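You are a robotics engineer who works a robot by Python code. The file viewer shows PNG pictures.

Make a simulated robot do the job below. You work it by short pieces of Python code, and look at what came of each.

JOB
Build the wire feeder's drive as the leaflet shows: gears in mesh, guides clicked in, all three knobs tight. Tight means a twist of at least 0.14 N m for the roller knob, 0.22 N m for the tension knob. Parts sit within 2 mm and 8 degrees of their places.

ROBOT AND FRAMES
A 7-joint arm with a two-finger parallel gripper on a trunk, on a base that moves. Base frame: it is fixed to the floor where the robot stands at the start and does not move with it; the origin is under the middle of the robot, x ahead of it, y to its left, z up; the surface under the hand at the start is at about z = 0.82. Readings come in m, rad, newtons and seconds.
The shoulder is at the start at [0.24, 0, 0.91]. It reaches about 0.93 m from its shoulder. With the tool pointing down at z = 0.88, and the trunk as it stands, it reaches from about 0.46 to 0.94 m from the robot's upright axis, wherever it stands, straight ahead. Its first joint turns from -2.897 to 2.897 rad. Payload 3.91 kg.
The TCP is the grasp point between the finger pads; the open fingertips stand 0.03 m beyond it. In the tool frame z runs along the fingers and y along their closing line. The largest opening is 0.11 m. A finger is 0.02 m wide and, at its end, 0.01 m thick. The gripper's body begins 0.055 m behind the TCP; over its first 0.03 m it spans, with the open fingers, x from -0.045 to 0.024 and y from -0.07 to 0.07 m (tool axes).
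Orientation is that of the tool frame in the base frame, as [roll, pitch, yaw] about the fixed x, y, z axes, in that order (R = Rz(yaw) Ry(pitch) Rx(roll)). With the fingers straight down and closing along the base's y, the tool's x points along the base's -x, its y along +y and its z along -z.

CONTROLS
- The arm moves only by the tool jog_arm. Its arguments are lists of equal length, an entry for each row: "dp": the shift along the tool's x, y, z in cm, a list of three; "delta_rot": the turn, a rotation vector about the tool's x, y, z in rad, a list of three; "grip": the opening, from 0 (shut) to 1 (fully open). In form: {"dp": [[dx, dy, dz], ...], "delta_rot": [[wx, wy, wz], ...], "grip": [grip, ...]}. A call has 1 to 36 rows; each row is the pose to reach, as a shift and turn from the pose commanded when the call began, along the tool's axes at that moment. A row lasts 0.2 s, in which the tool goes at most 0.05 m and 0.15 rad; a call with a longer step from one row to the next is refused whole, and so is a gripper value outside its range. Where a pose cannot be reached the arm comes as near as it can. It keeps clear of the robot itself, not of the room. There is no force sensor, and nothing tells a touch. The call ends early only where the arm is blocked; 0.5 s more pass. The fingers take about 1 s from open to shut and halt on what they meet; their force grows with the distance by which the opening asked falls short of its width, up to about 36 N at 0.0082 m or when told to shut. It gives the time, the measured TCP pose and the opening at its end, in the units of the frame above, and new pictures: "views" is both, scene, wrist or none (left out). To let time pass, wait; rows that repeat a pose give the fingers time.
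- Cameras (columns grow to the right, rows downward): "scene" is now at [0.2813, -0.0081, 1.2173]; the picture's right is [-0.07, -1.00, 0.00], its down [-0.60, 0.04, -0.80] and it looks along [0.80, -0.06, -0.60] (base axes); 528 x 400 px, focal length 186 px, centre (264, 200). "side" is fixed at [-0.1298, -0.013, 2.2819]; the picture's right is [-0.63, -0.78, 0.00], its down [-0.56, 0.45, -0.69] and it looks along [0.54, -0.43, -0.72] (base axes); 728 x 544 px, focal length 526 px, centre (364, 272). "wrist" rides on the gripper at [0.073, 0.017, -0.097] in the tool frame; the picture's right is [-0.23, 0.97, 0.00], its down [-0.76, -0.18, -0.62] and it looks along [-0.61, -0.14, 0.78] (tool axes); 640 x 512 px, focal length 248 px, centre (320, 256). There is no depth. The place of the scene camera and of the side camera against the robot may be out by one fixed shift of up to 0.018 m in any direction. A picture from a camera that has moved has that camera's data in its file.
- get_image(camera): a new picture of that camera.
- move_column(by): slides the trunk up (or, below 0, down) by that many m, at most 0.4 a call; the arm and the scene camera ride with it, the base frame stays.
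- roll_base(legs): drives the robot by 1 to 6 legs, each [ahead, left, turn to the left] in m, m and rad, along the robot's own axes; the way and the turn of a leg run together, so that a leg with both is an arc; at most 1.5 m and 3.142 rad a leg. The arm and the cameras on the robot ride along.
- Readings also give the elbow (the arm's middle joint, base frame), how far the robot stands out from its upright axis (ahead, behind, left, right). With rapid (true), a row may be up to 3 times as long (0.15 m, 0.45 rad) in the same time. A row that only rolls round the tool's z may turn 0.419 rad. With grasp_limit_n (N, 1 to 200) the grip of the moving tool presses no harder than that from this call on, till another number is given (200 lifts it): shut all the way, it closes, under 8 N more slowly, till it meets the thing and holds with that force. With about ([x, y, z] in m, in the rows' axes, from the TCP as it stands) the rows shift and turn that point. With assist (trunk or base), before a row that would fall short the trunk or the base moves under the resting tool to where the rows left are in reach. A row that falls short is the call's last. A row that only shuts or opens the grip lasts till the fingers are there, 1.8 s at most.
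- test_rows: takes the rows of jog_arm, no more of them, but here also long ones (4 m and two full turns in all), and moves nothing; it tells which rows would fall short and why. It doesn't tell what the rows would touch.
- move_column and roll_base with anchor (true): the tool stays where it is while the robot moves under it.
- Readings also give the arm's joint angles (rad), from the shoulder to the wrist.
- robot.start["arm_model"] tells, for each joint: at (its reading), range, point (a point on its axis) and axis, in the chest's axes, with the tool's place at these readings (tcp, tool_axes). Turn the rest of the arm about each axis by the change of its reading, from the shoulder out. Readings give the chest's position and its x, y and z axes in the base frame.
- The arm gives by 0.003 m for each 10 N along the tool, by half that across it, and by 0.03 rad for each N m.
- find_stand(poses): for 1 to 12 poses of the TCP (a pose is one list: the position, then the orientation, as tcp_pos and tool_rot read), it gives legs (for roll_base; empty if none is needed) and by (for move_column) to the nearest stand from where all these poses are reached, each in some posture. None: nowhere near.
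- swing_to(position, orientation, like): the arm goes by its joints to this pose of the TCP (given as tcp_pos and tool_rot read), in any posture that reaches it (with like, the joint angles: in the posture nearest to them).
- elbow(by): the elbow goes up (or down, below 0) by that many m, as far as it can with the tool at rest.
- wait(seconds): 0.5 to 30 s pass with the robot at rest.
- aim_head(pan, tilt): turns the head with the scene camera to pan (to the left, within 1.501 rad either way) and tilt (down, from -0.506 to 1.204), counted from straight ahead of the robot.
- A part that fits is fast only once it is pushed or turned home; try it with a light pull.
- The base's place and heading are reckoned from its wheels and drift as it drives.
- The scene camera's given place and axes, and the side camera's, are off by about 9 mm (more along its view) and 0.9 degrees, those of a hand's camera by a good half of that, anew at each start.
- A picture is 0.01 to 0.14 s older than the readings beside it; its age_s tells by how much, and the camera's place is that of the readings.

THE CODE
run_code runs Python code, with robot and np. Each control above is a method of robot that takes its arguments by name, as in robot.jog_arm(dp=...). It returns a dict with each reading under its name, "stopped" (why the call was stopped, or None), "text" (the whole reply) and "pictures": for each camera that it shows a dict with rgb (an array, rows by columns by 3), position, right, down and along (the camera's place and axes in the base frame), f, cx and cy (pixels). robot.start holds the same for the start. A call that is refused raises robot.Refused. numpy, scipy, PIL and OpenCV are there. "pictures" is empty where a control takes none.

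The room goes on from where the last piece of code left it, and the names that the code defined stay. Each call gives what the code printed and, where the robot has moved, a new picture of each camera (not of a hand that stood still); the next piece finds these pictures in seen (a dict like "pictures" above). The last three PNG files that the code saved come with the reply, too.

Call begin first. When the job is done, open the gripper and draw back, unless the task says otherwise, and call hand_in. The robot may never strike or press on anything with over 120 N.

Request:
begin()

```text
The code runs in /workdir/runs/start0.
time: 0.0
tcp_pos: [0.5343, 0.3977, 1.0743]
tool_rot: [-3.141, 0.001, -3.14]
finger_gap: 0.1099
joint angles: [-0.15, 2.129, -1.222, 1.292, -1.077, 2.011, -1.487]
elbow: [0.5313, 0.0774, 1.1122]
trunk travel left (down, up): [-0.425, 0.257]
robot x, y, heading: [-0.0021, -0.0036, -0.003]
stands out: [0.612, 0.34, 0.468, 0.34]
chest position: [0.1398, 0.0009, 0.9096]
chest axes: [[1.0, 0.0, 0.0], [0.0, 1.0, 0.0], [0.0, 0.0, 1.0]]
head pan, tilt: [-0.073, 0.646]
at 0 s; pictures: scene, wrist, side
```

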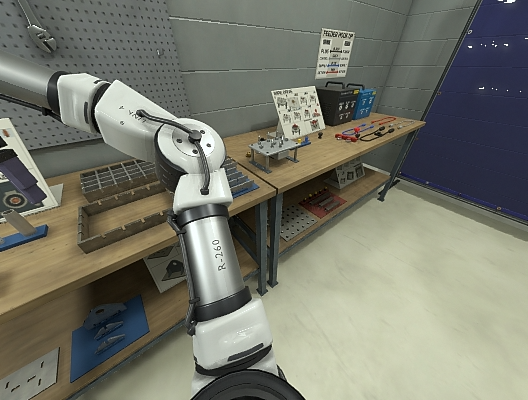

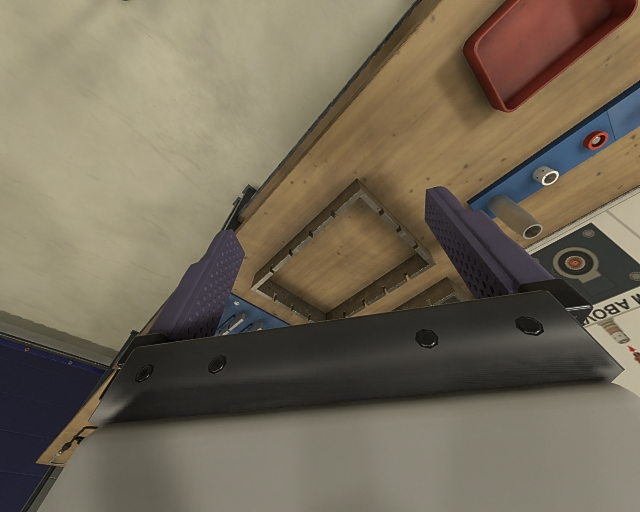

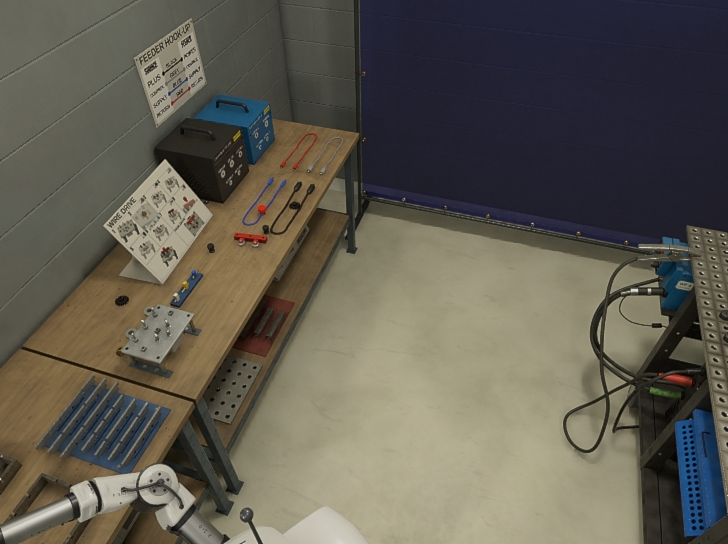

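```python
from PIL import Image
import cv2, json
print(robot.start.keys())
for k,v in robot.start.items():
    if k not in ('pictures','text'): print(k, v)
for c,p in robot.start['pictures'].items():
    print(c, {k:v for k,v in p.items() if k!='rgb'})
def crop(img,x0,y0,x1,y1,s,name):
    a=img[y0:y1,x0:x1]
    a=cv2.resize(a,None,fx=s,fy=s,interpolation=cv2.INTER_CUBIC)
    Image.fromarray(a).save(name)
crop(robot.start['pictures']['side']['rgb'],80,120,340,400,4,'a.png')
crop(robot.start['pictures']['scene']['rgb'],220,60,430,200,5,'b.png')
```

```text
dict_keys(['stopped', 'text', 'time', 'tcp_pos', 'tool_rot', 'finger_gap', 'joint angles', 'elbow', 'trunk travel left (down, up)', 'robot x, y, heading', 'stands out', 'chest position', 'chest axes', 'head pan, tilt', 'pictures', 'arm_model'])
stopped None
time 0.0
tcp_pos [0.5343, 0.3977, 1.0743]
tool_rot [-3.141, 0.001, -3.14]
finger_gap 0.1099
joint angles [-0.15, 2.129, -1.222, 1.292, -1.077, 2.011, -1.487]
elbow [0.5313, 0.0774, 1.1122]
trunk travel left (down, up) [-0.425, 0.257]
robot x, y, heading [-0.0021, -0.0036, -0.003]
stands out [0.612, 0.34, 0.468, 0.34]
chest position [0.1398, 0.0009, 0.9096]
chest axes [[1.0, 0.0, 0.0], [0.0, 1.0, 0.0], [0.0, 0.0, 1.0]]
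head pan, tilt [-0.073, 0.646]
arm_model {'at': [-0.15027, 2.1293, -1.22138, 1.29085, -1.07634, 2.00992, -1.4872], 'range': [[-2.86234, 2.86234], [-1.15192, 2.16421], [-2.56563, 2.56563], [0.03491, 2.56563], [-2.86234, 2.86234], [-2.00713, 2.00713], [-3.00197, 3.00197]], 'point': [[0.1, 0.0, 0.1], [0.1, 0.0, 0.0], [0.1906, 0.0137, 0.0572], [0.3906, 0.0775, 0.201], [0.4134, 0.1769, 0.2652], [0.3948, 0.3977, 0.3693], [0.3948, 0.3977, 0.2993]], 'axis': [[0.0, 0.0, -1.0], [0.1497, -0.9887, 0.0], [0.8385, 0.127, 0.53], [-0.441, -0.4131, 0.7968], [-0.0759, 0.9018, 0.4255], [-0.9965, -0.084, 0.0004], [-0.0004, 0.0003, -1.0]], 'slides': [False, False, False, False, False, False, False], 'tcp': [0.3947, 0.3977, 0.1643], 'tool_axes': [[-1.0, -0.0005, 0.0004], [-0.0005, 1.0, 0.0003], [-0.0004, 0.0003, -1.0]]}
scene {'position': array([ 0.2813, -0.0081,  1.2173]), 'right': array([-0.0732, -0.9973,  0.    ]), 'down': array([-0.6002,  0.044 , -0.7987]), 'along': array([ 0.7965, -0.0585, -0.6018]), 'f': 185.7, 'cx': 264.0, 'cy': 200.0, 'age_s': 0.086}
wrist {'position': array([0.4605, 0.414 , 1.1705]), 'right': array([2.254e-01, 9.743e-01, 2.000e-04]), 'down': array([ 0.762 , -0.1764,  0.6231]), 'along': array([ 0.607 , -0.1404, -0.7822]), 'f': 248.0, 'cx': 320.0, 'cy': 256.0, 'age_s': 0.099}
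side {'position': array([-0.1298, -0.013 ,  2.2819]), 'right': array([-0.6251, -0.7806,  0.    ]), 'down': array([-0.5635,  0.4513, -0.692 ]), 'along': array([ 0.5401, -0.4325, -0.7219]), 'f': 526.4, 'cx': 364.0, 'cy': 272.0, 'age_s': 0.108}
at 0 s; pictures: a.png, b.png
```

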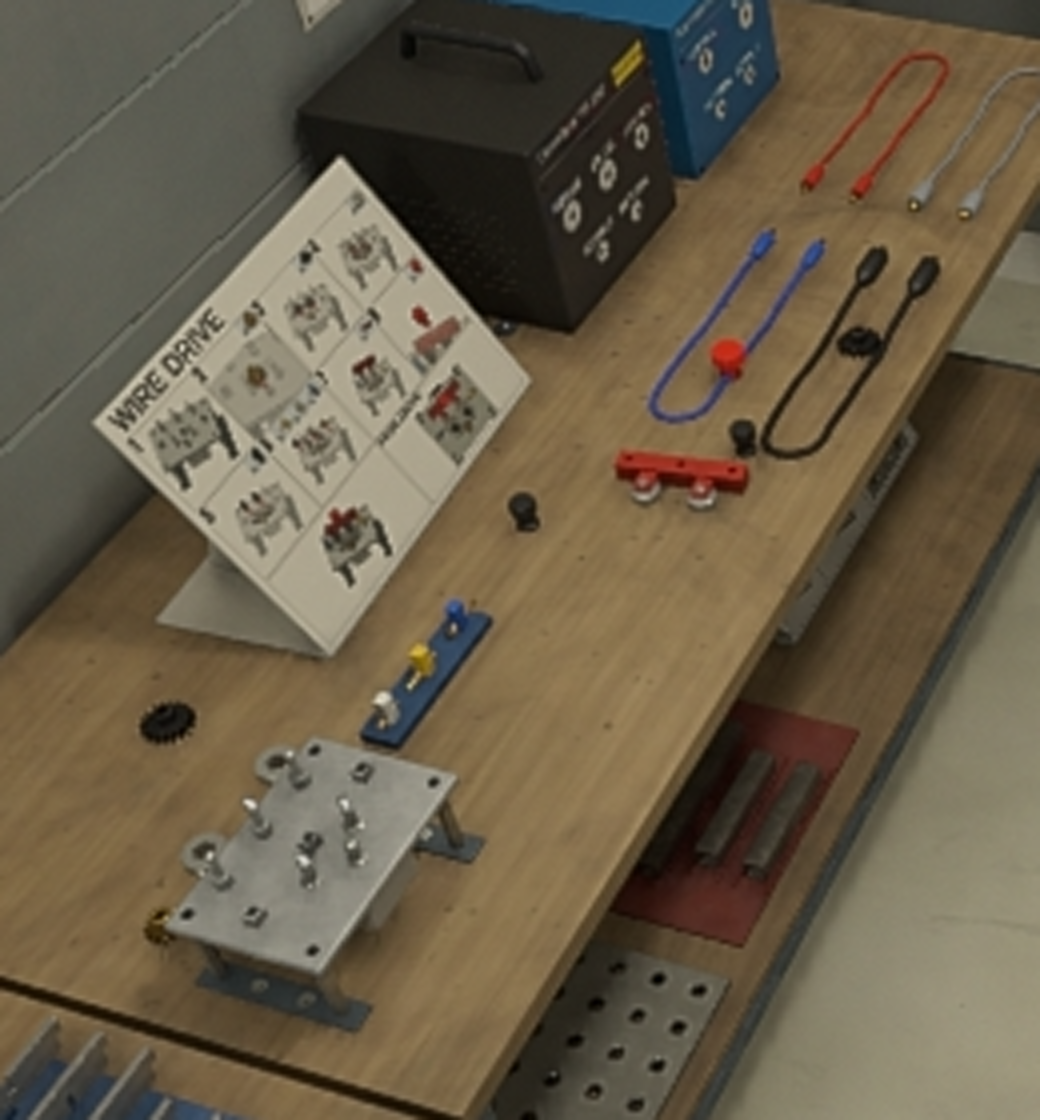

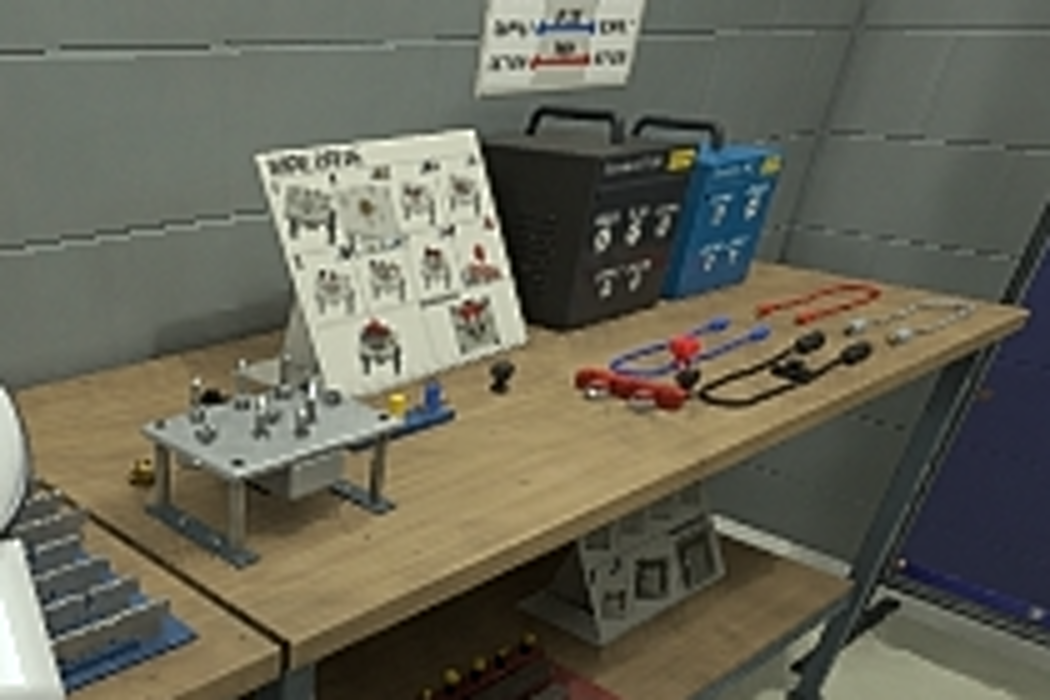

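```python
def ray(p,u,v):
    d=np.array(p['along'])+np.array(p['right'])*(u-p['cx'])/p['f']+np.array(p['down'])*(v-p['cy'])/p['f']
    return np.array(p['position']), d/np.linalg.norm(d)
def onz(p,u,v,z):
    o,d=ray(p,u,v); return o+d*(z-o[2])/d[2]
def proj(p,X):
    d=np.array(X)-np.array(p['position'])
    zz=d@np.array(p['along'])
    return np.stack([p['cx']+p['f']*(d@np.array(p['right']))/zz, p['cy']+p['f']*(d@np.array(p['down']))/zz],-1)
def tri(obs):
    A=np.zeros((3,3));b=np.zeros(3)
    for p,u,v in obs:
        o,d=ray(p,u,v);M=np.eye(3)-np.outer(d,d);A+=M;b+=M@o
    X=np.linalg.solve(A,b)
    return X,[np.round(proj(p,X)-[u,v],1) for p,u,v in obs]
S=robot.start['pictures']['side'];C=robot.start['pictures']['scene']
np.set_printoptions(precision=4,suppress=True,linewidth=160)
for n,(u,v) in dict(corner_near=(196,400),corner_far=(359,134),back=(23,348),plate=(157,333),gear1=(122,300),brass=(120,352),guides=(186,290),knob1=(211,248),arm=(250,238),knob2=(266,229),red=(262,210),gear2=(295,205),leaf1=(162,284),leaf2=(213,215)).items():
    print(n,onz(S,u,v,0.82))
print(tri([(S,196,400),(C,277,188)]))
print(tri([(S,359,134),(C,425,122)]))
print(tri([(S,211,248),(C,320,134)]))
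```

```text
corner_near [ 0.8598 -0.1339  0.82  ]
corner_far [ 1.7467 -1.4828  0.82  ]
back [1.4066 0.2331 0.82  ]
plate [ 1.1836 -0.1465  0.82  ]
gear1 [ 1.4068 -0.1086  0.82  ]
brass [ 1.1856 -0.0167  0.82  ]
guides [ 1.3059 -0.3132  0.82  ]
knob1 [ 1.4531 -0.492   0.82  ]
arm [ 1.4069 -0.6446  0.82  ]
knob2 [ 1.4137 -0.725   0.82  ]
red [ 1.5312 -0.7764  0.82  ]
gear2 [ 1.4703 -0.907   0.82  ]
leaf1 [ 1.3905 -0.2561  0.82  ]
leaf2 [ 1.6337 -0.5947  0.82  ]
(array([ 0.8529, -0.1158,  0.8357]), [array([-5.6,  2.3]), array([4.6, 0.5])])
(array([ 1.8032, -1.4964,  0.7954]), [array([-4.6, -1.3]), array([3.1, 1.2])])
(array([ 1.4423, -0.469 ,  0.839 ]), [array([-5. ,  0.5]), array([3. , 0.7])])
at 0 s; pictures: none, as the robot has not moved
```

```python
r=robot.move_column(by=0.2); print(r['text'])
r=robot.roll_base(legs=[[0.62,-0.83,0.0],[0,0,0.581]]); print(r['text'])
```

```text
time: 3.0
tcp_pos: [0.5357, 0.3979, 1.2742]
tool_rot: [-3.141, 0.001, -3.14]
finger_gap: 0.1099
joint angles: [-0.148, 2.128, -1.22, 1.295, -1.077, 2.009, -1.485]
elbow: [0.5297, 0.0774, 1.3131]
trunk travel left (down, up): [-0.625, 0.057]
robot x, y, heading: [-0.0021, -0.0036, -0.003]
stands out: [0.613, 0.34, 0.468, 0.34]
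chest position: [0.1392, 0.0005, 1.1103]
chest axes: [[1.0, 0.0, 0.0001], [0.0, 1.0, 0.0], [-0.0001, 0.0, 1.0]]
head pan, tilt: [-0.073, 0.646]
time: 11.8
tcp_pos: [0.8308, -0.1893, 1.2748]
tool_rot: [-3.14, 0.001, -2.534]
finger_gap: 0.1099
joint angles: [-0.15, 2.128, -1.22, 1.292, -1.077, 2.011, -1.487]
elbow: [1.0091, -0.4566, 1.3095]
trunk travel left (down, up): [-0.625, 0.057]
robot x, y, heading: [0.6196, -0.8262, 0.61]
stands out: [0.613, 0.34, 0.468, 0.34]
chest position: [0.7332, -0.7404, 1.1113]
chest axes: [[0.8215, 0.5703, 0.0], [-0.5703, 0.8215, -0.0002], [-0.0001, 0.0002, 1.0]]
head pan, tilt: [-0.073, 0.646]
at 12 s; pictures: scene, wrist, side
```

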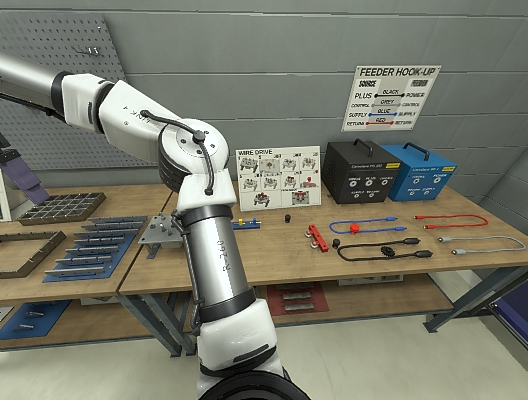

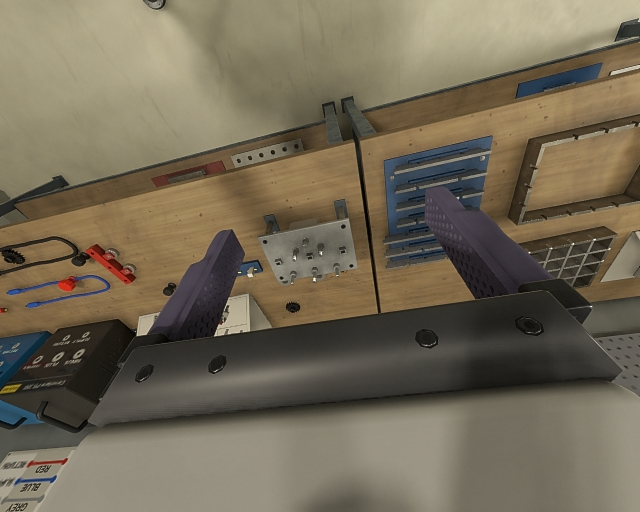

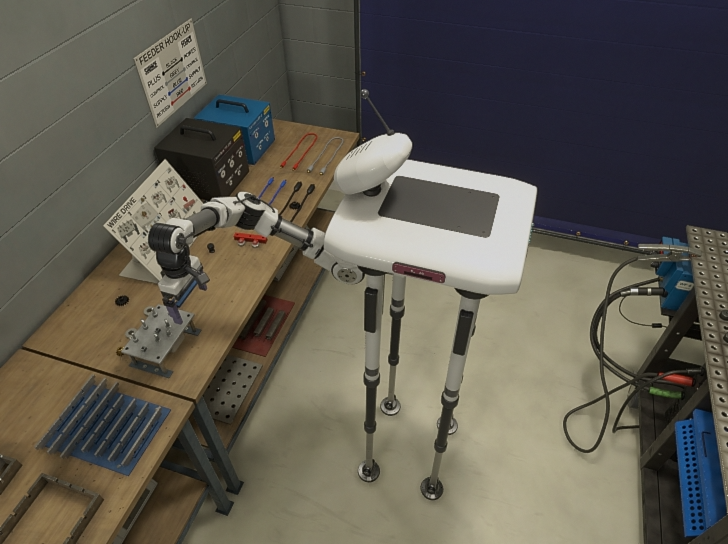

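```python
from scipy.spatial.transform import Rotation as Rot
from scipy.optimize import least_squares
AM=robot.start['arm_model']
def Rm(rpy): return Rot.from_euler('xyz',rpy).as_matrix()
def rpy(R): return Rot.from_matrix(R).as_euler('xyz')
def fk_chest(q,full=False):
    R=np.eye(3);t=np.zeros(3);pts=[]
    for i in range(7):
        a=np.array(AM['axis'][i]);a=a/np.linalg.norm(a);p=np.array(AM['point'][i])
        pts.append(R@p+t)
        Ri=Rot.from_rotvec(a*(q[i]-AM['at'][i])).as_matrix()
        t=R@(p-Ri@p)+t;R=R@Ri
    P=R@np.array(AM['tcp'])+t;RR=R@np.array(AM['tool_axes']).T
    return (P,RR,np.array(pts)) if full else (P,RR)
st=r
def chestT(st): return np.array(st['chest position']),np.array(st['chest axes']).T
def fk(q,st):
    c,Rc=chestT(st);P,R,pts=fk_chest(q,True);return c+Rc@P,Rc@R,c+pts@Rc.T
print(fk(st['joint angles'],st), st['tcp_pos'])
print(fk_chest(np.zeros(7),True))
W=seen['wrist'];C=seen['scene']
for u,v in [(355,141),(100,203),(600,92)]: print('w',onz(W,u,v,0.82))
for u,v in [(120,293),(500,256),(10,303)]: print('c',onz(C,u,v,0.82))
print(tri([(W,169,289),(C,288,218)]))
print(tri([(W,355,141),(C,120,293)]))
print(tri([(W,66,284),(C,354,228)]))
```

```text
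(array([ 0.8307, -0.1888,  1.2753]), array([[-0.8207, -0.5714, -0.0003],
       [-0.5714,  0.8207, -0.0008],
       [ 0.0007, -0.0005, -1.    ]]), array([[ 0.8153, -0.6833,  1.2113],
       [ 0.8154, -0.6834,  1.1113],
       [ 0.882 , -0.6204,  1.1684],
       [ 1.0101, -0.4538,  1.3119],
       [ 0.9721, -0.3592,  1.3761],
       [ 0.8307, -0.1886,  1.4803],
       [ 0.8308, -0.1886,  1.4103]])) [0.8308, -0.1893, 1.2748]
(array([ 0.1   ,  0.    , -0.9251]), array([[-1.    , -0.    ,  0.    ],
       [-0.    ,  1.    ,  0.0002],
       [-0.    ,  0.0002, -1.    ]]), array([[ 0.1   ,  0.    ,  0.1   ],
       [ 0.1   ,  0.    ,  0.    ],
       [ 0.1   , -0.    , -0.108 ],
       [ 0.1352, -0.    , -0.36  ],
       [ 0.0999, -0.    , -0.4752],
       [ 0.1   , -0.    , -0.7201],
       [ 0.1   ,  0.    , -0.7901]]))
w [ 0.8603 -0.0999  0.82  ]
w [ 1.2139 -0.6114  0.82  ]
w [0.6163 0.2852 0.82  ]
c [ 0.8741 -0.1185  0.82  ]
c [ 1.6896 -1.2212  0.82  ]
c [0.685  0.1411 0.82  ]
(array([ 1.4489, -0.4431,  0.8403]), [array([-0.1,  0.6]), array([-0.1,  0.4])])
(array([ 0.8705, -0.0921,  0.7893]), [array([-0.5,  2.4]), array([-1.1,  1.5])])
(array([ 1.5104, -0.712 ,  0.8609]), [array([-0.2,  0.8]), array([-0.1,  0.6])])
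at 12 s; pictures: none, as the robot has not moved
```

```python
r=robot.roll_base(legs=[[0.17,0.03,-0.02]]); print(r['text']); st=r
TH=0.59
RB=Rot.from_euler('z',TH).as_matrix(); OB=np.array([0.865,-0.105,0])
def toB(p): return (np.array(p)-OB)@RB
def frB(p): return np.array(p)@RB.T+OB
def camB(p):
    q=dict(p); q['position']=toB(p['position'])
    for k in ('right','down','along'): q[k]=np.array(p[k])@RB
    return q
def poseB(st): return toB(st['tcp_pos']), RB.T@Rm(st['tool_rot'])
RD=np.diag([-1.,1,-1])
def Rz(a): return Rot.from_euler('z',a).as_matrix()
def Ry(a): return Rot.from_euler('y',a).as_matrix()
def Rx(a): return Rot.from_euler('x',a).as_matrix()
def Rdown(yaw=0,tilt=0): return Rz(np.radians(yaw))@Ry(np.radians(tilt))@RD
print(poseB(st), toB(st['chest position']))
C=camB(r['pictures']['scene'])
```

```text
time: 13.6
tcp_pos: [0.9666, -0.0735, 1.2734]
tool_rot: [-3.141, 0.001, -2.55]
finger_gap: 0.1099
joint angles: [-0.15, 2.128, -1.22, 1.292, -1.077, 2.011, -1.487]
elbow: [1.1394, -0.3417, 1.3128]
trunk travel left (down, up): [-0.625, 0.057]
robot x, y, heading: [0.7423, -0.7055, 0.594]
stands out: [0.613, 0.34, 0.468, 0.34]
chest position: [0.8587, -0.6225, 1.1095]
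chest axes: [[0.8304, 0.5572, -0.0004], [-0.5572, 0.8304, -0.0001], [0.0003, 0.0003, 1.0]]
head pan, tilt: [-0.073, 0.646]
(array([ 0.1019, -0.0304,  1.2734]), array([[-1.    , -0.0016,  0.001 ],
       [-0.0016,  1.    , -0.0006],
       [-0.001 , -0.0006, -1.    ]])) [-0.2932 -0.4265  1.1095]
at 14 s; pictures: scene, wrist, side
```

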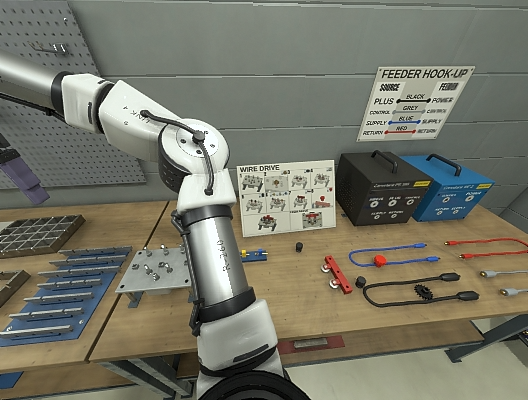

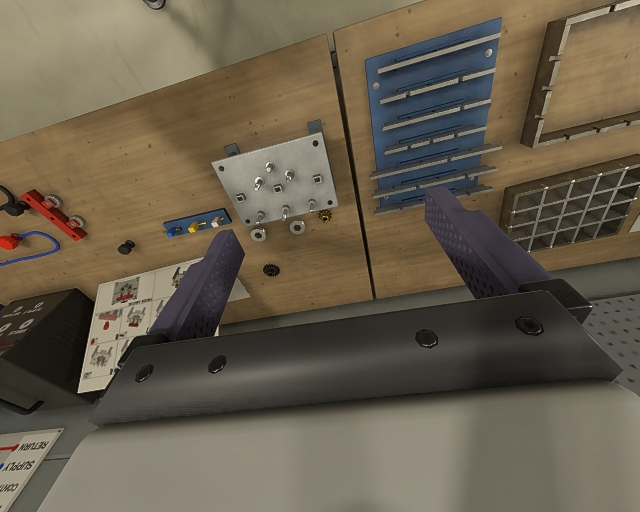

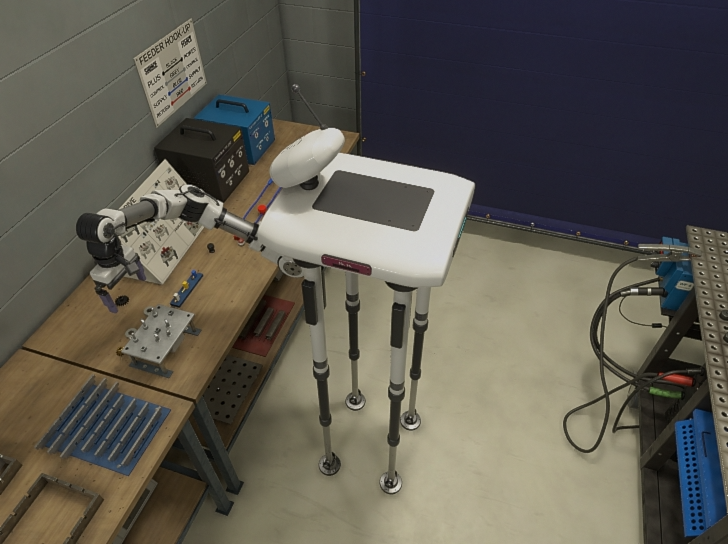

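```python
W=camB(seen['wrist']);C=camB(seen['scene']);S=camB(seen['side'])
print(tri([(W,79,392),(C,333,160)]))
print(tri([(W,99,283),(C,336,227)]))
print(onz(C,243,237,0.825),onz(C,336,227,0.825))
print(tri([(S,104,225),(C,237,166)]))
for n,(u,v,z) in dict(gear1=(271,270,.83),brass=(325,216,.83),roll1=(297,227,.83),roll2=(259,234,.83),knob1=(126,247,.84),arm=(54,215,.84),white=(217,222,.85),blue=(172,231,.85),p1=(212,160,.9),p2=(322,133,.9),p3=(338,206,.9),p4=(246,226,.9)).items(): print(n,onz(W,u,v,z))
CMD={'p':poseB(st)[0],'R':poseB(st)[1],'g':1.0}
LOG=[]
def rows_for(wps,step=0.03,rstep=0.12,rollstep=None):
    p0,R0=CMD['p'],CMD['R'];pp,RR,gg=p0,R0,CMD['g'];out=[]
    for p,R,g in wps:
        p=pp if p is None else np.array(p,float);R=RR if R is None else R;g=gg if g is None else g
        rv=Rot.from_matrix(RR.T@R).as_rotvec()
        n=int(max(1,np.ceil(np.linalg.norm(p-pp)/step-1e-9),np.ceil(np.linalg.norm(rv)/rstep-1e-9)))
        for i in range(1,n+1):
            out.append((pp+(p-pp)*i/n,RR@Rot.from_rotvec(rv*i/n).as_matrix(),g))
        pp,RR,gg=p,R,g
    return out
def args_for(rows):
    p0,R0=CMD['p'],CMD['R']
    return dict(dp=[list(map(float,100*R0.T@(p-p0))) for p,R,g in rows],delta_rot=[list(map(float,Rot.from_matrix(R0.T@R).as_rotvec())) for p,R,g in rows],grip=[float(g) for p,R,g in rows])
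def run_rows(rows,views='none',**kw):
    global st
    while rows:
        n=min(36,len(rows))
        while n>1 and Rot.from_matrix(CMD['R'].T@rows[n-1][1]).magnitude()>2.8: n-=1
        ch,rows=rows[:n],rows[n:]
        a=args_for(ch)
        if not rows and views!='none': a['views']=views
        r=robot.jog_arm(**a,**kw); st=r
        CMD['p'],CMD['R'],CMD['g']=ch[-1]
        if r['stopped']:
            print('STOPPED',r['stopped'],r['text']); CMD['p'],CMD['R']=poseB(r)
            raise RuntimeError('stopped')
    return r
def go(p=None,R=None,g=None,step=0.03,rstep=0.12,views='none',**kw):
    return run_rows(rows_for([(p,R,g)],step,rstep),views,**kw)
def test(wps):
    rows=rows_for(wps,0.1,0.4)
    return robot.test_rows(**args_for(rows))['text']
def err():
    p,R=poseB(st); return (p-CMD['p'])*1000, np.degrees(Rot.from_matrix(R@CMD['R'].T).as_rotvec())
def show():
    p,R=poseB(st); e=err()
    print('t',st['time'],'p',p,'err mm',e[0].round(1),'deg',e[1].round(2),'gap',st['finger_gap'],'q',st['joint angles'])
print(test([([0.1,-0.3,1.2],Rdown(0,-30),None),([0.2,-0.5,1.05],Rdown(0,-30),None)]))
print(Rdown(0,-30))
```

```text
(array([ 0.5447, -0.7737,  1.086 ]), [array([ 0.3, -0.8]), array([ 0. , -0.5])])
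(array([ 0.3987, -0.7895,  0.8331]), [array([-0.2,  0.9]), array([-0.1,  0.6])])
[ 0.381  -0.3851  0.825 ] [ 0.4098 -0.7962  0.825 ]
(array([ 0.4594, -0.3822,  1.1142]), [array([0.1, 0.2]), array([ 0.1, -0.2])])
gear1 [ 0.4663 -0.261   0.83  ]
brass [ 0.3273 -0.0692  0.83  ]
roll1 [ 0.3423 -0.1456  0.83  ]
roll2 [ 0.3404 -0.248   0.83  ]
knob1 [ 0.2934 -0.6037  0.84  ]
arm [ 0.171  -0.7057  0.84  ]
white [ 0.2732 -0.3253  0.85  ]
blue [ 0.2715 -0.4466  0.85  ]
p1 [ 0.1261 -0.241   0.9   ]
p2 [ 0.1274 -0.032   0.9   ]
p3 [ 0.2715 -0.0303  0.9   ]
p4 [ 0.2735 -0.2377  0.9   ]
every row is in reach
[[-0.866  0.     0.5  ]
 [ 0.     1.     0.   ]
 [-0.5    0.    -0.866]]
at 14 s; pictures: scene, wrist, side
```

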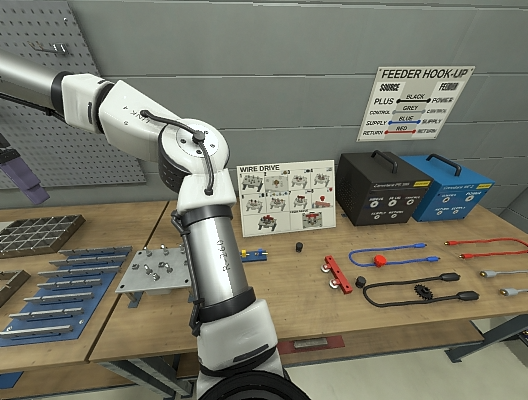

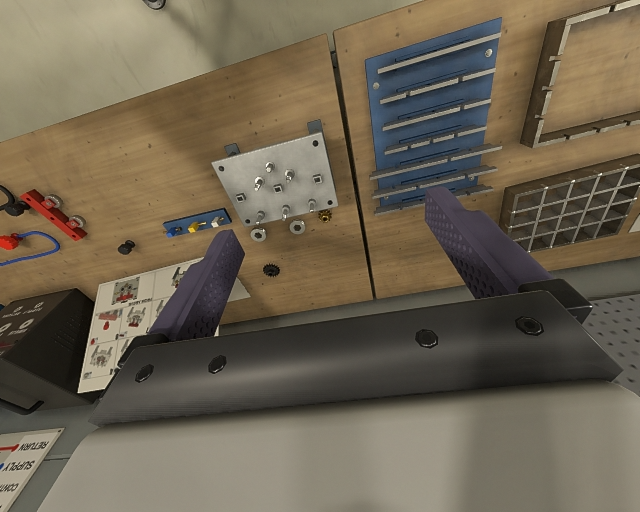

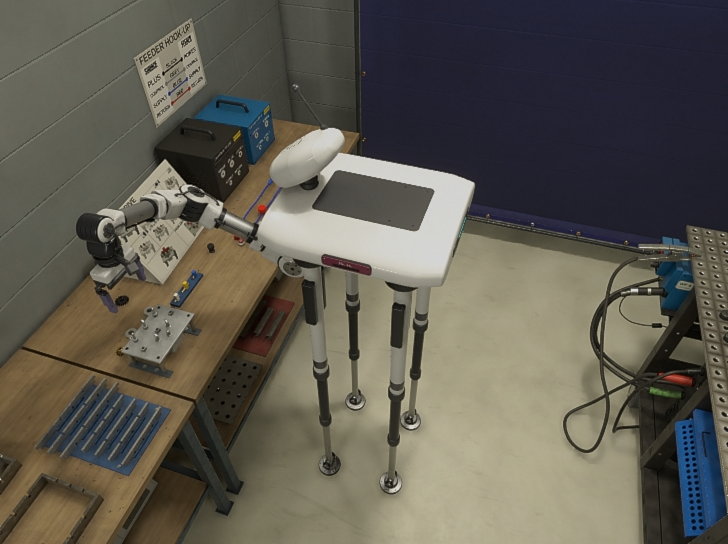

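```python
print(test([([0.15,-0.3,1.2],Rdown(0,-30),None),([0.33,-0.59,1.07],Rdown(0,-48),None)]))
run_rows(rows_for([([0.15,-0.3,1.2],Rdown(0,-30),None),([0.33,-0.59,1.07],Rdown(0,-48),None)]));show()
PICS={}
def snap(name=None,cam='wrist'):
    r=robot.get_image(camera=cam)
    p=camB(r['pictures'][cam]); 
    p['tp'],p['tR']=poseB(r if 'tcp_pos' in r else st); p['gap']=(r if 'finger_gap' in r else st)['finger_gap']; p['cam']=cam
    if name: PICS[name]=p
    return p
p=snap('leaf0'); print({k:v for k,v in p.items() if k!='rgb'})
Image.fromarray(cv2.resize(p['rgb'][::-1,::-1],None,fx=2,fy=2,interpolation=cv2.INTER_CUBIC)).save('a.png')
```

```text
every row is in reach
t 18.7 p [ 0.3276 -0.5882  1.0702] err mm [-2.4  1.8  0.2] deg [0.14 0.1  0.13] gap 0.1099 q [1.403, 1.419, -1.192, 2.112, -2.019, 1.302, -2.487]
{'position': array([ 0.2062, -0.5729,  1.0801]), 'right': array([0.1494, 0.9736, 0.1727]), 'down': array([ 0.0495, -0.1819,  0.982 ]), 'along': array([ 0.9876, -0.1382, -0.0754]), 'f': 248.0, 'cx': 320.0, 'cy': 256.0, 'age_s': 0.098, 'tp': array([ 0.3276, -0.5882,  1.0702]), 'tR': array([[-0.6704, -0.0023,  0.742 ],
       [ 0.0003,  1.    ,  0.0033],
       [-0.742 ,  0.0024, -0.6704]]), 'gap': 0.1099, 'cam': 'wrist'}
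at 19 s; pictures: scene, wrist, side, a.png
```

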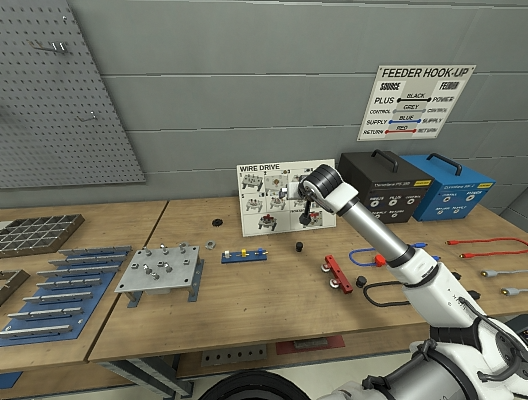

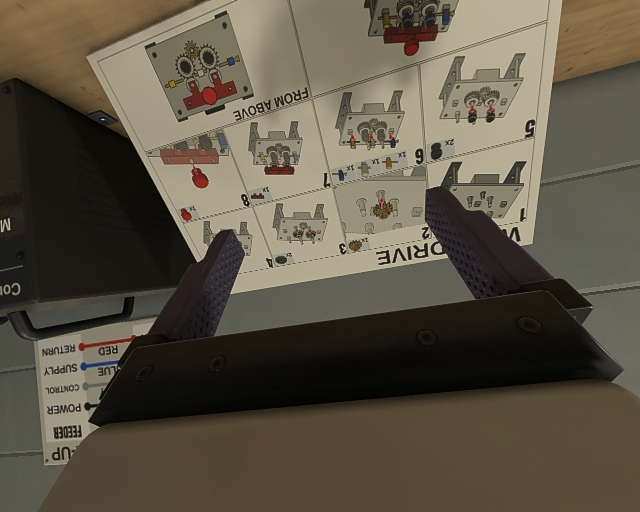

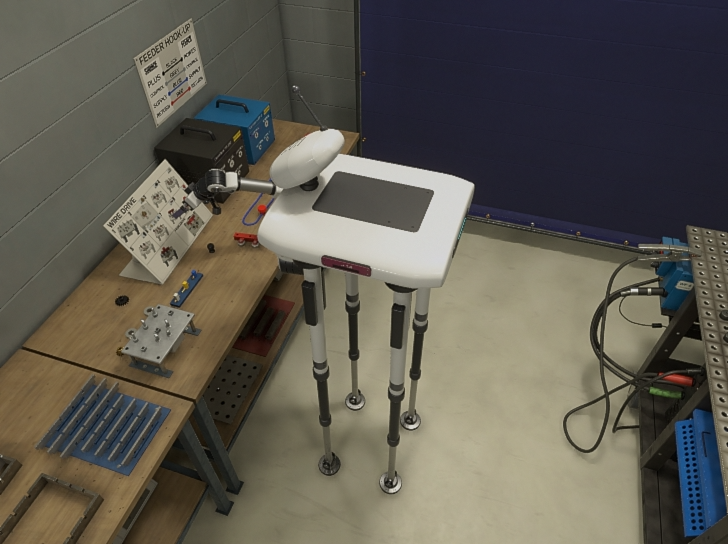

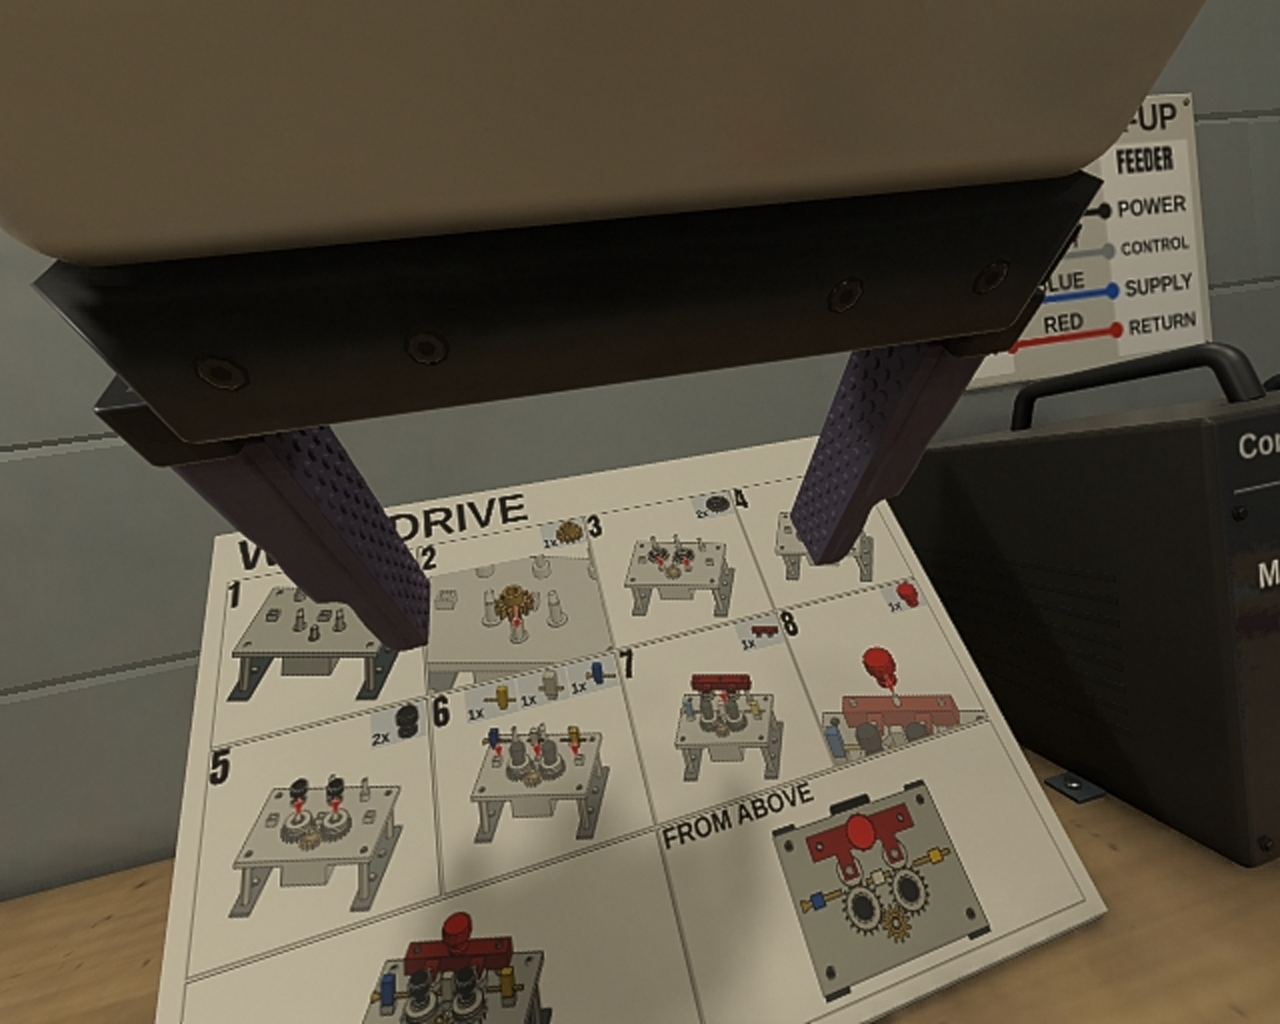

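```python
p=PICS['leaf0'];C=camB(seen['scene'])
BR=tri([(p,87,56),(C,336,227),(W,99,283)]);TL=tri([(p,532,243),(C,237,166)]);TR=tri([(W,79,392),(C,333,160)])
print(BR,TL,TR)
BR=BR[0];TL=TL[0];TR=TR[0]
ex=(TR-TL)/np.linalg.norm(TR-TL);ey=(BR-TR);ey-=ex*(ey@ex);Hh=np.linalg.norm(ey);ey/=Hh;nn=np.cross(ey,ex);print(ex,ey,nn,Hh,np.linalg.norm(TR-TL))
print(toB(st['elbow']))
def rect(p,x0,x1,y0,y1,s=4000):
    xs,ys=np.meshgrid(np.arange(x0,x1,1/s),np.arange(y0,y1,1/s))
    X=TL+xs[...,None]*ex+ys[...,None]*ey
    uv=proj(p,X).astype(np.float32)
    return cv2.remap(p['rgb'],uv[...,0],uv[...,1],cv2.INTER_CUBIC)
Image.fromarray(rect(p,-0.01,0.43,-0.01,0.33,3000)).save('a.png')
```

```text
(array([ 0.3981, -0.7887,  0.8333]), [array([-0.6, -1.8]), array([0. , 0.2]), array([-0.1,  0.8])]) (array([ 0.5129, -0.3779,  1.085 ]), [array([ 0.9, -0.9]), array([ 0.2, -0.3])]) (array([ 0.5436, -0.7728,  1.0851]), [array([ 0.5, -1.4]), array([ 0.1, -0.8])])
[ 0.0777 -0.997   0.0004] [-0.5009 -0.0394 -0.8646] [-0.862  -0.0669  0.5024] 0.2912333290193072 0.3960917753669072
[-0.1003 -0.7726  1.0674]
at 19 s; pictures: a.png
```

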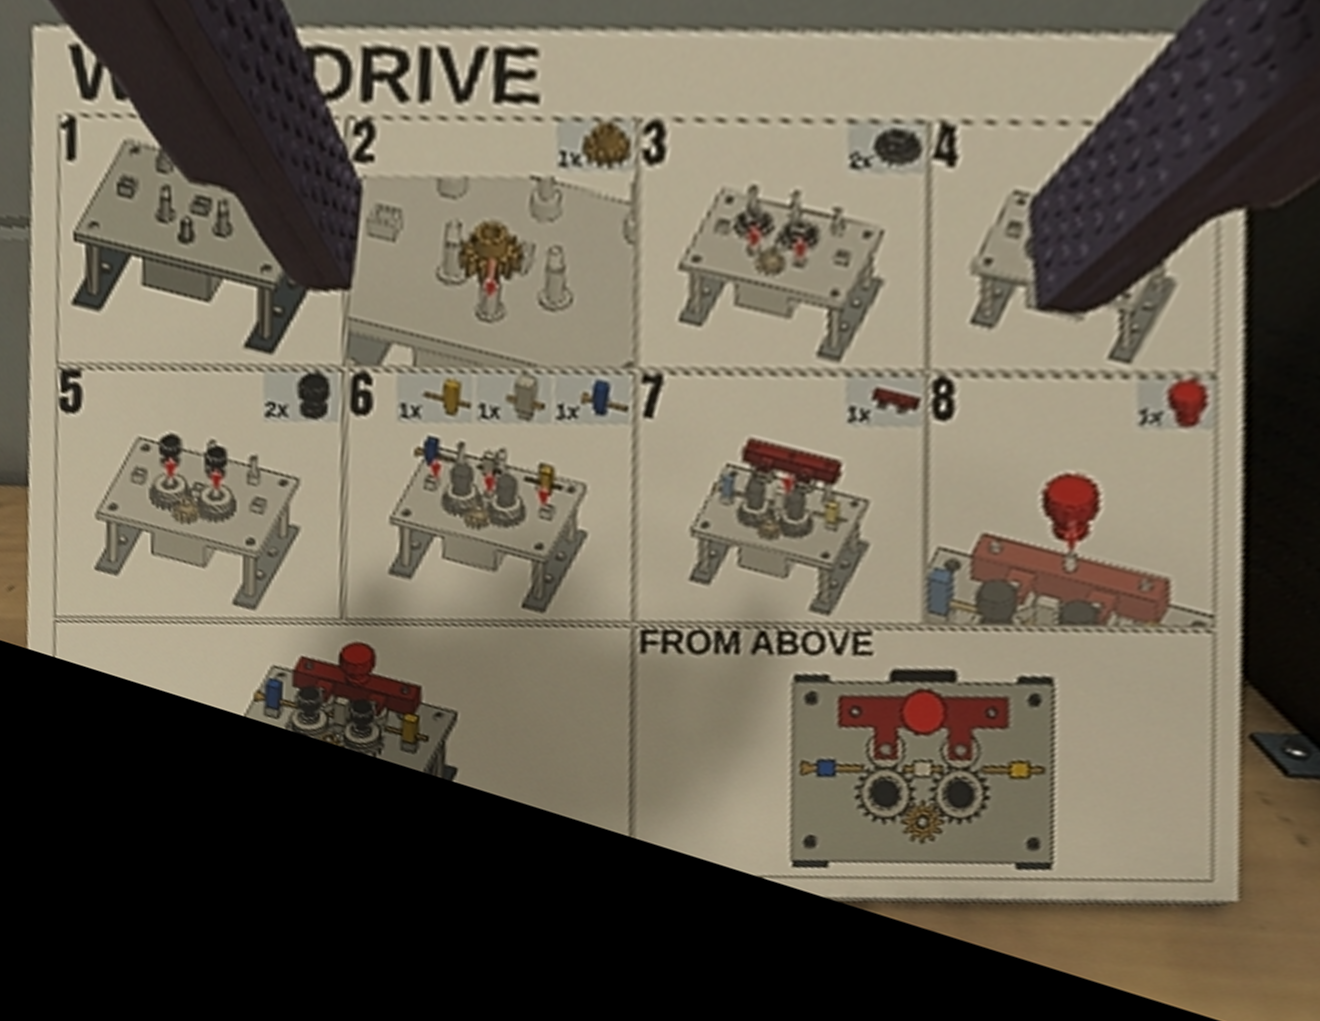

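```python
RL=np.column_stack([ey,np.cross(-nn,ey),-nn])
CAMOFF=np.array([0.073,0.017,-0.097])
def leafpose(x,y,d=0.165):
    c=TL+x*ex+y*ey+d*nn
    return c-RL@CAMOFF
pts=[(0.05,0.11),(0.15,0.11),(0.25,0.11),(0.35,0.11),(0.35,0.19),(0.25,0.19),(0.15,0.19),(0.05,0.19),(0.11,0.25),(0.30,0.25)]
print(test([(leafpose(x,y),RL,None) for x,y in pts]))
print([leafpose(x,y) for x,y in pts])
ims=[]
for i,(x,y) in enumerate(pts):
    go(leafpose(x,y),RL); p=snap('L%d'%i)
    if i<8:
        yy=0.028 if i<4 else 0.112
        ims.append(rect(p,x-0.05,x+0.055,yy,yy+0.087,6000)[:520,:630])
show();print(toB(st['elbow']))
Image.fromarray(np.vstack([np.hstack(ims[:2]),np.hstack(ims[2:4])])).save('a.png')
Image.fromarray(np.vstack([np.hstack([ims[7],ims[6]]),np.hstack([ims[5],ims[4]])])).save('b.png')
Image.fromarray(np.hstack([rect(PICS['L8'],0.05,0.16,0.195,0.29,7000),rect(PICS['L9'],0.24,0.35,0.195,0.29,7000)])).save('c.png')
```

```text
would fall short: row 5, 6 (row 5: joint 7 at its end (1 is at the shoulder); short by 0.016 m and 0.0 rad; another posture of the arm reaches the last pose; with assist the robot looks for a place from which the rows are in reach)
[array([ 0.4409, -0.4507,  1.0872]), array([ 0.4487, -0.5504,  1.0872]), array([ 0.4564, -0.6501,  1.0873]), array([ 0.4642, -0.7498,  1.0873]), array([ 0.4241, -0.753 ,  1.0181]), array([ 0.4164, -0.6533,  1.0181]), array([ 0.4086, -0.5536,  1.0181]), array([ 0.4008, -0.4539,  1.018 ]), array([ 0.3754, -0.516 ,  0.9662]), array([ 0.3902, -0.7055,  0.9662])]
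t 32.6 p [ 0.3884 -0.6882  0.9653] err mm [-1.8 17.3 -0.9] deg [ 0.08  0.26 -0.28] gap 0.1099 q [1.501, 1.717, -1.763, 1.852, -2.096, 0.386, -2.428]
[-0.1342 -0.7832  1.1476]
at 33 s; pictures: scene, wrist, side, a.png, b.png, c.png
```

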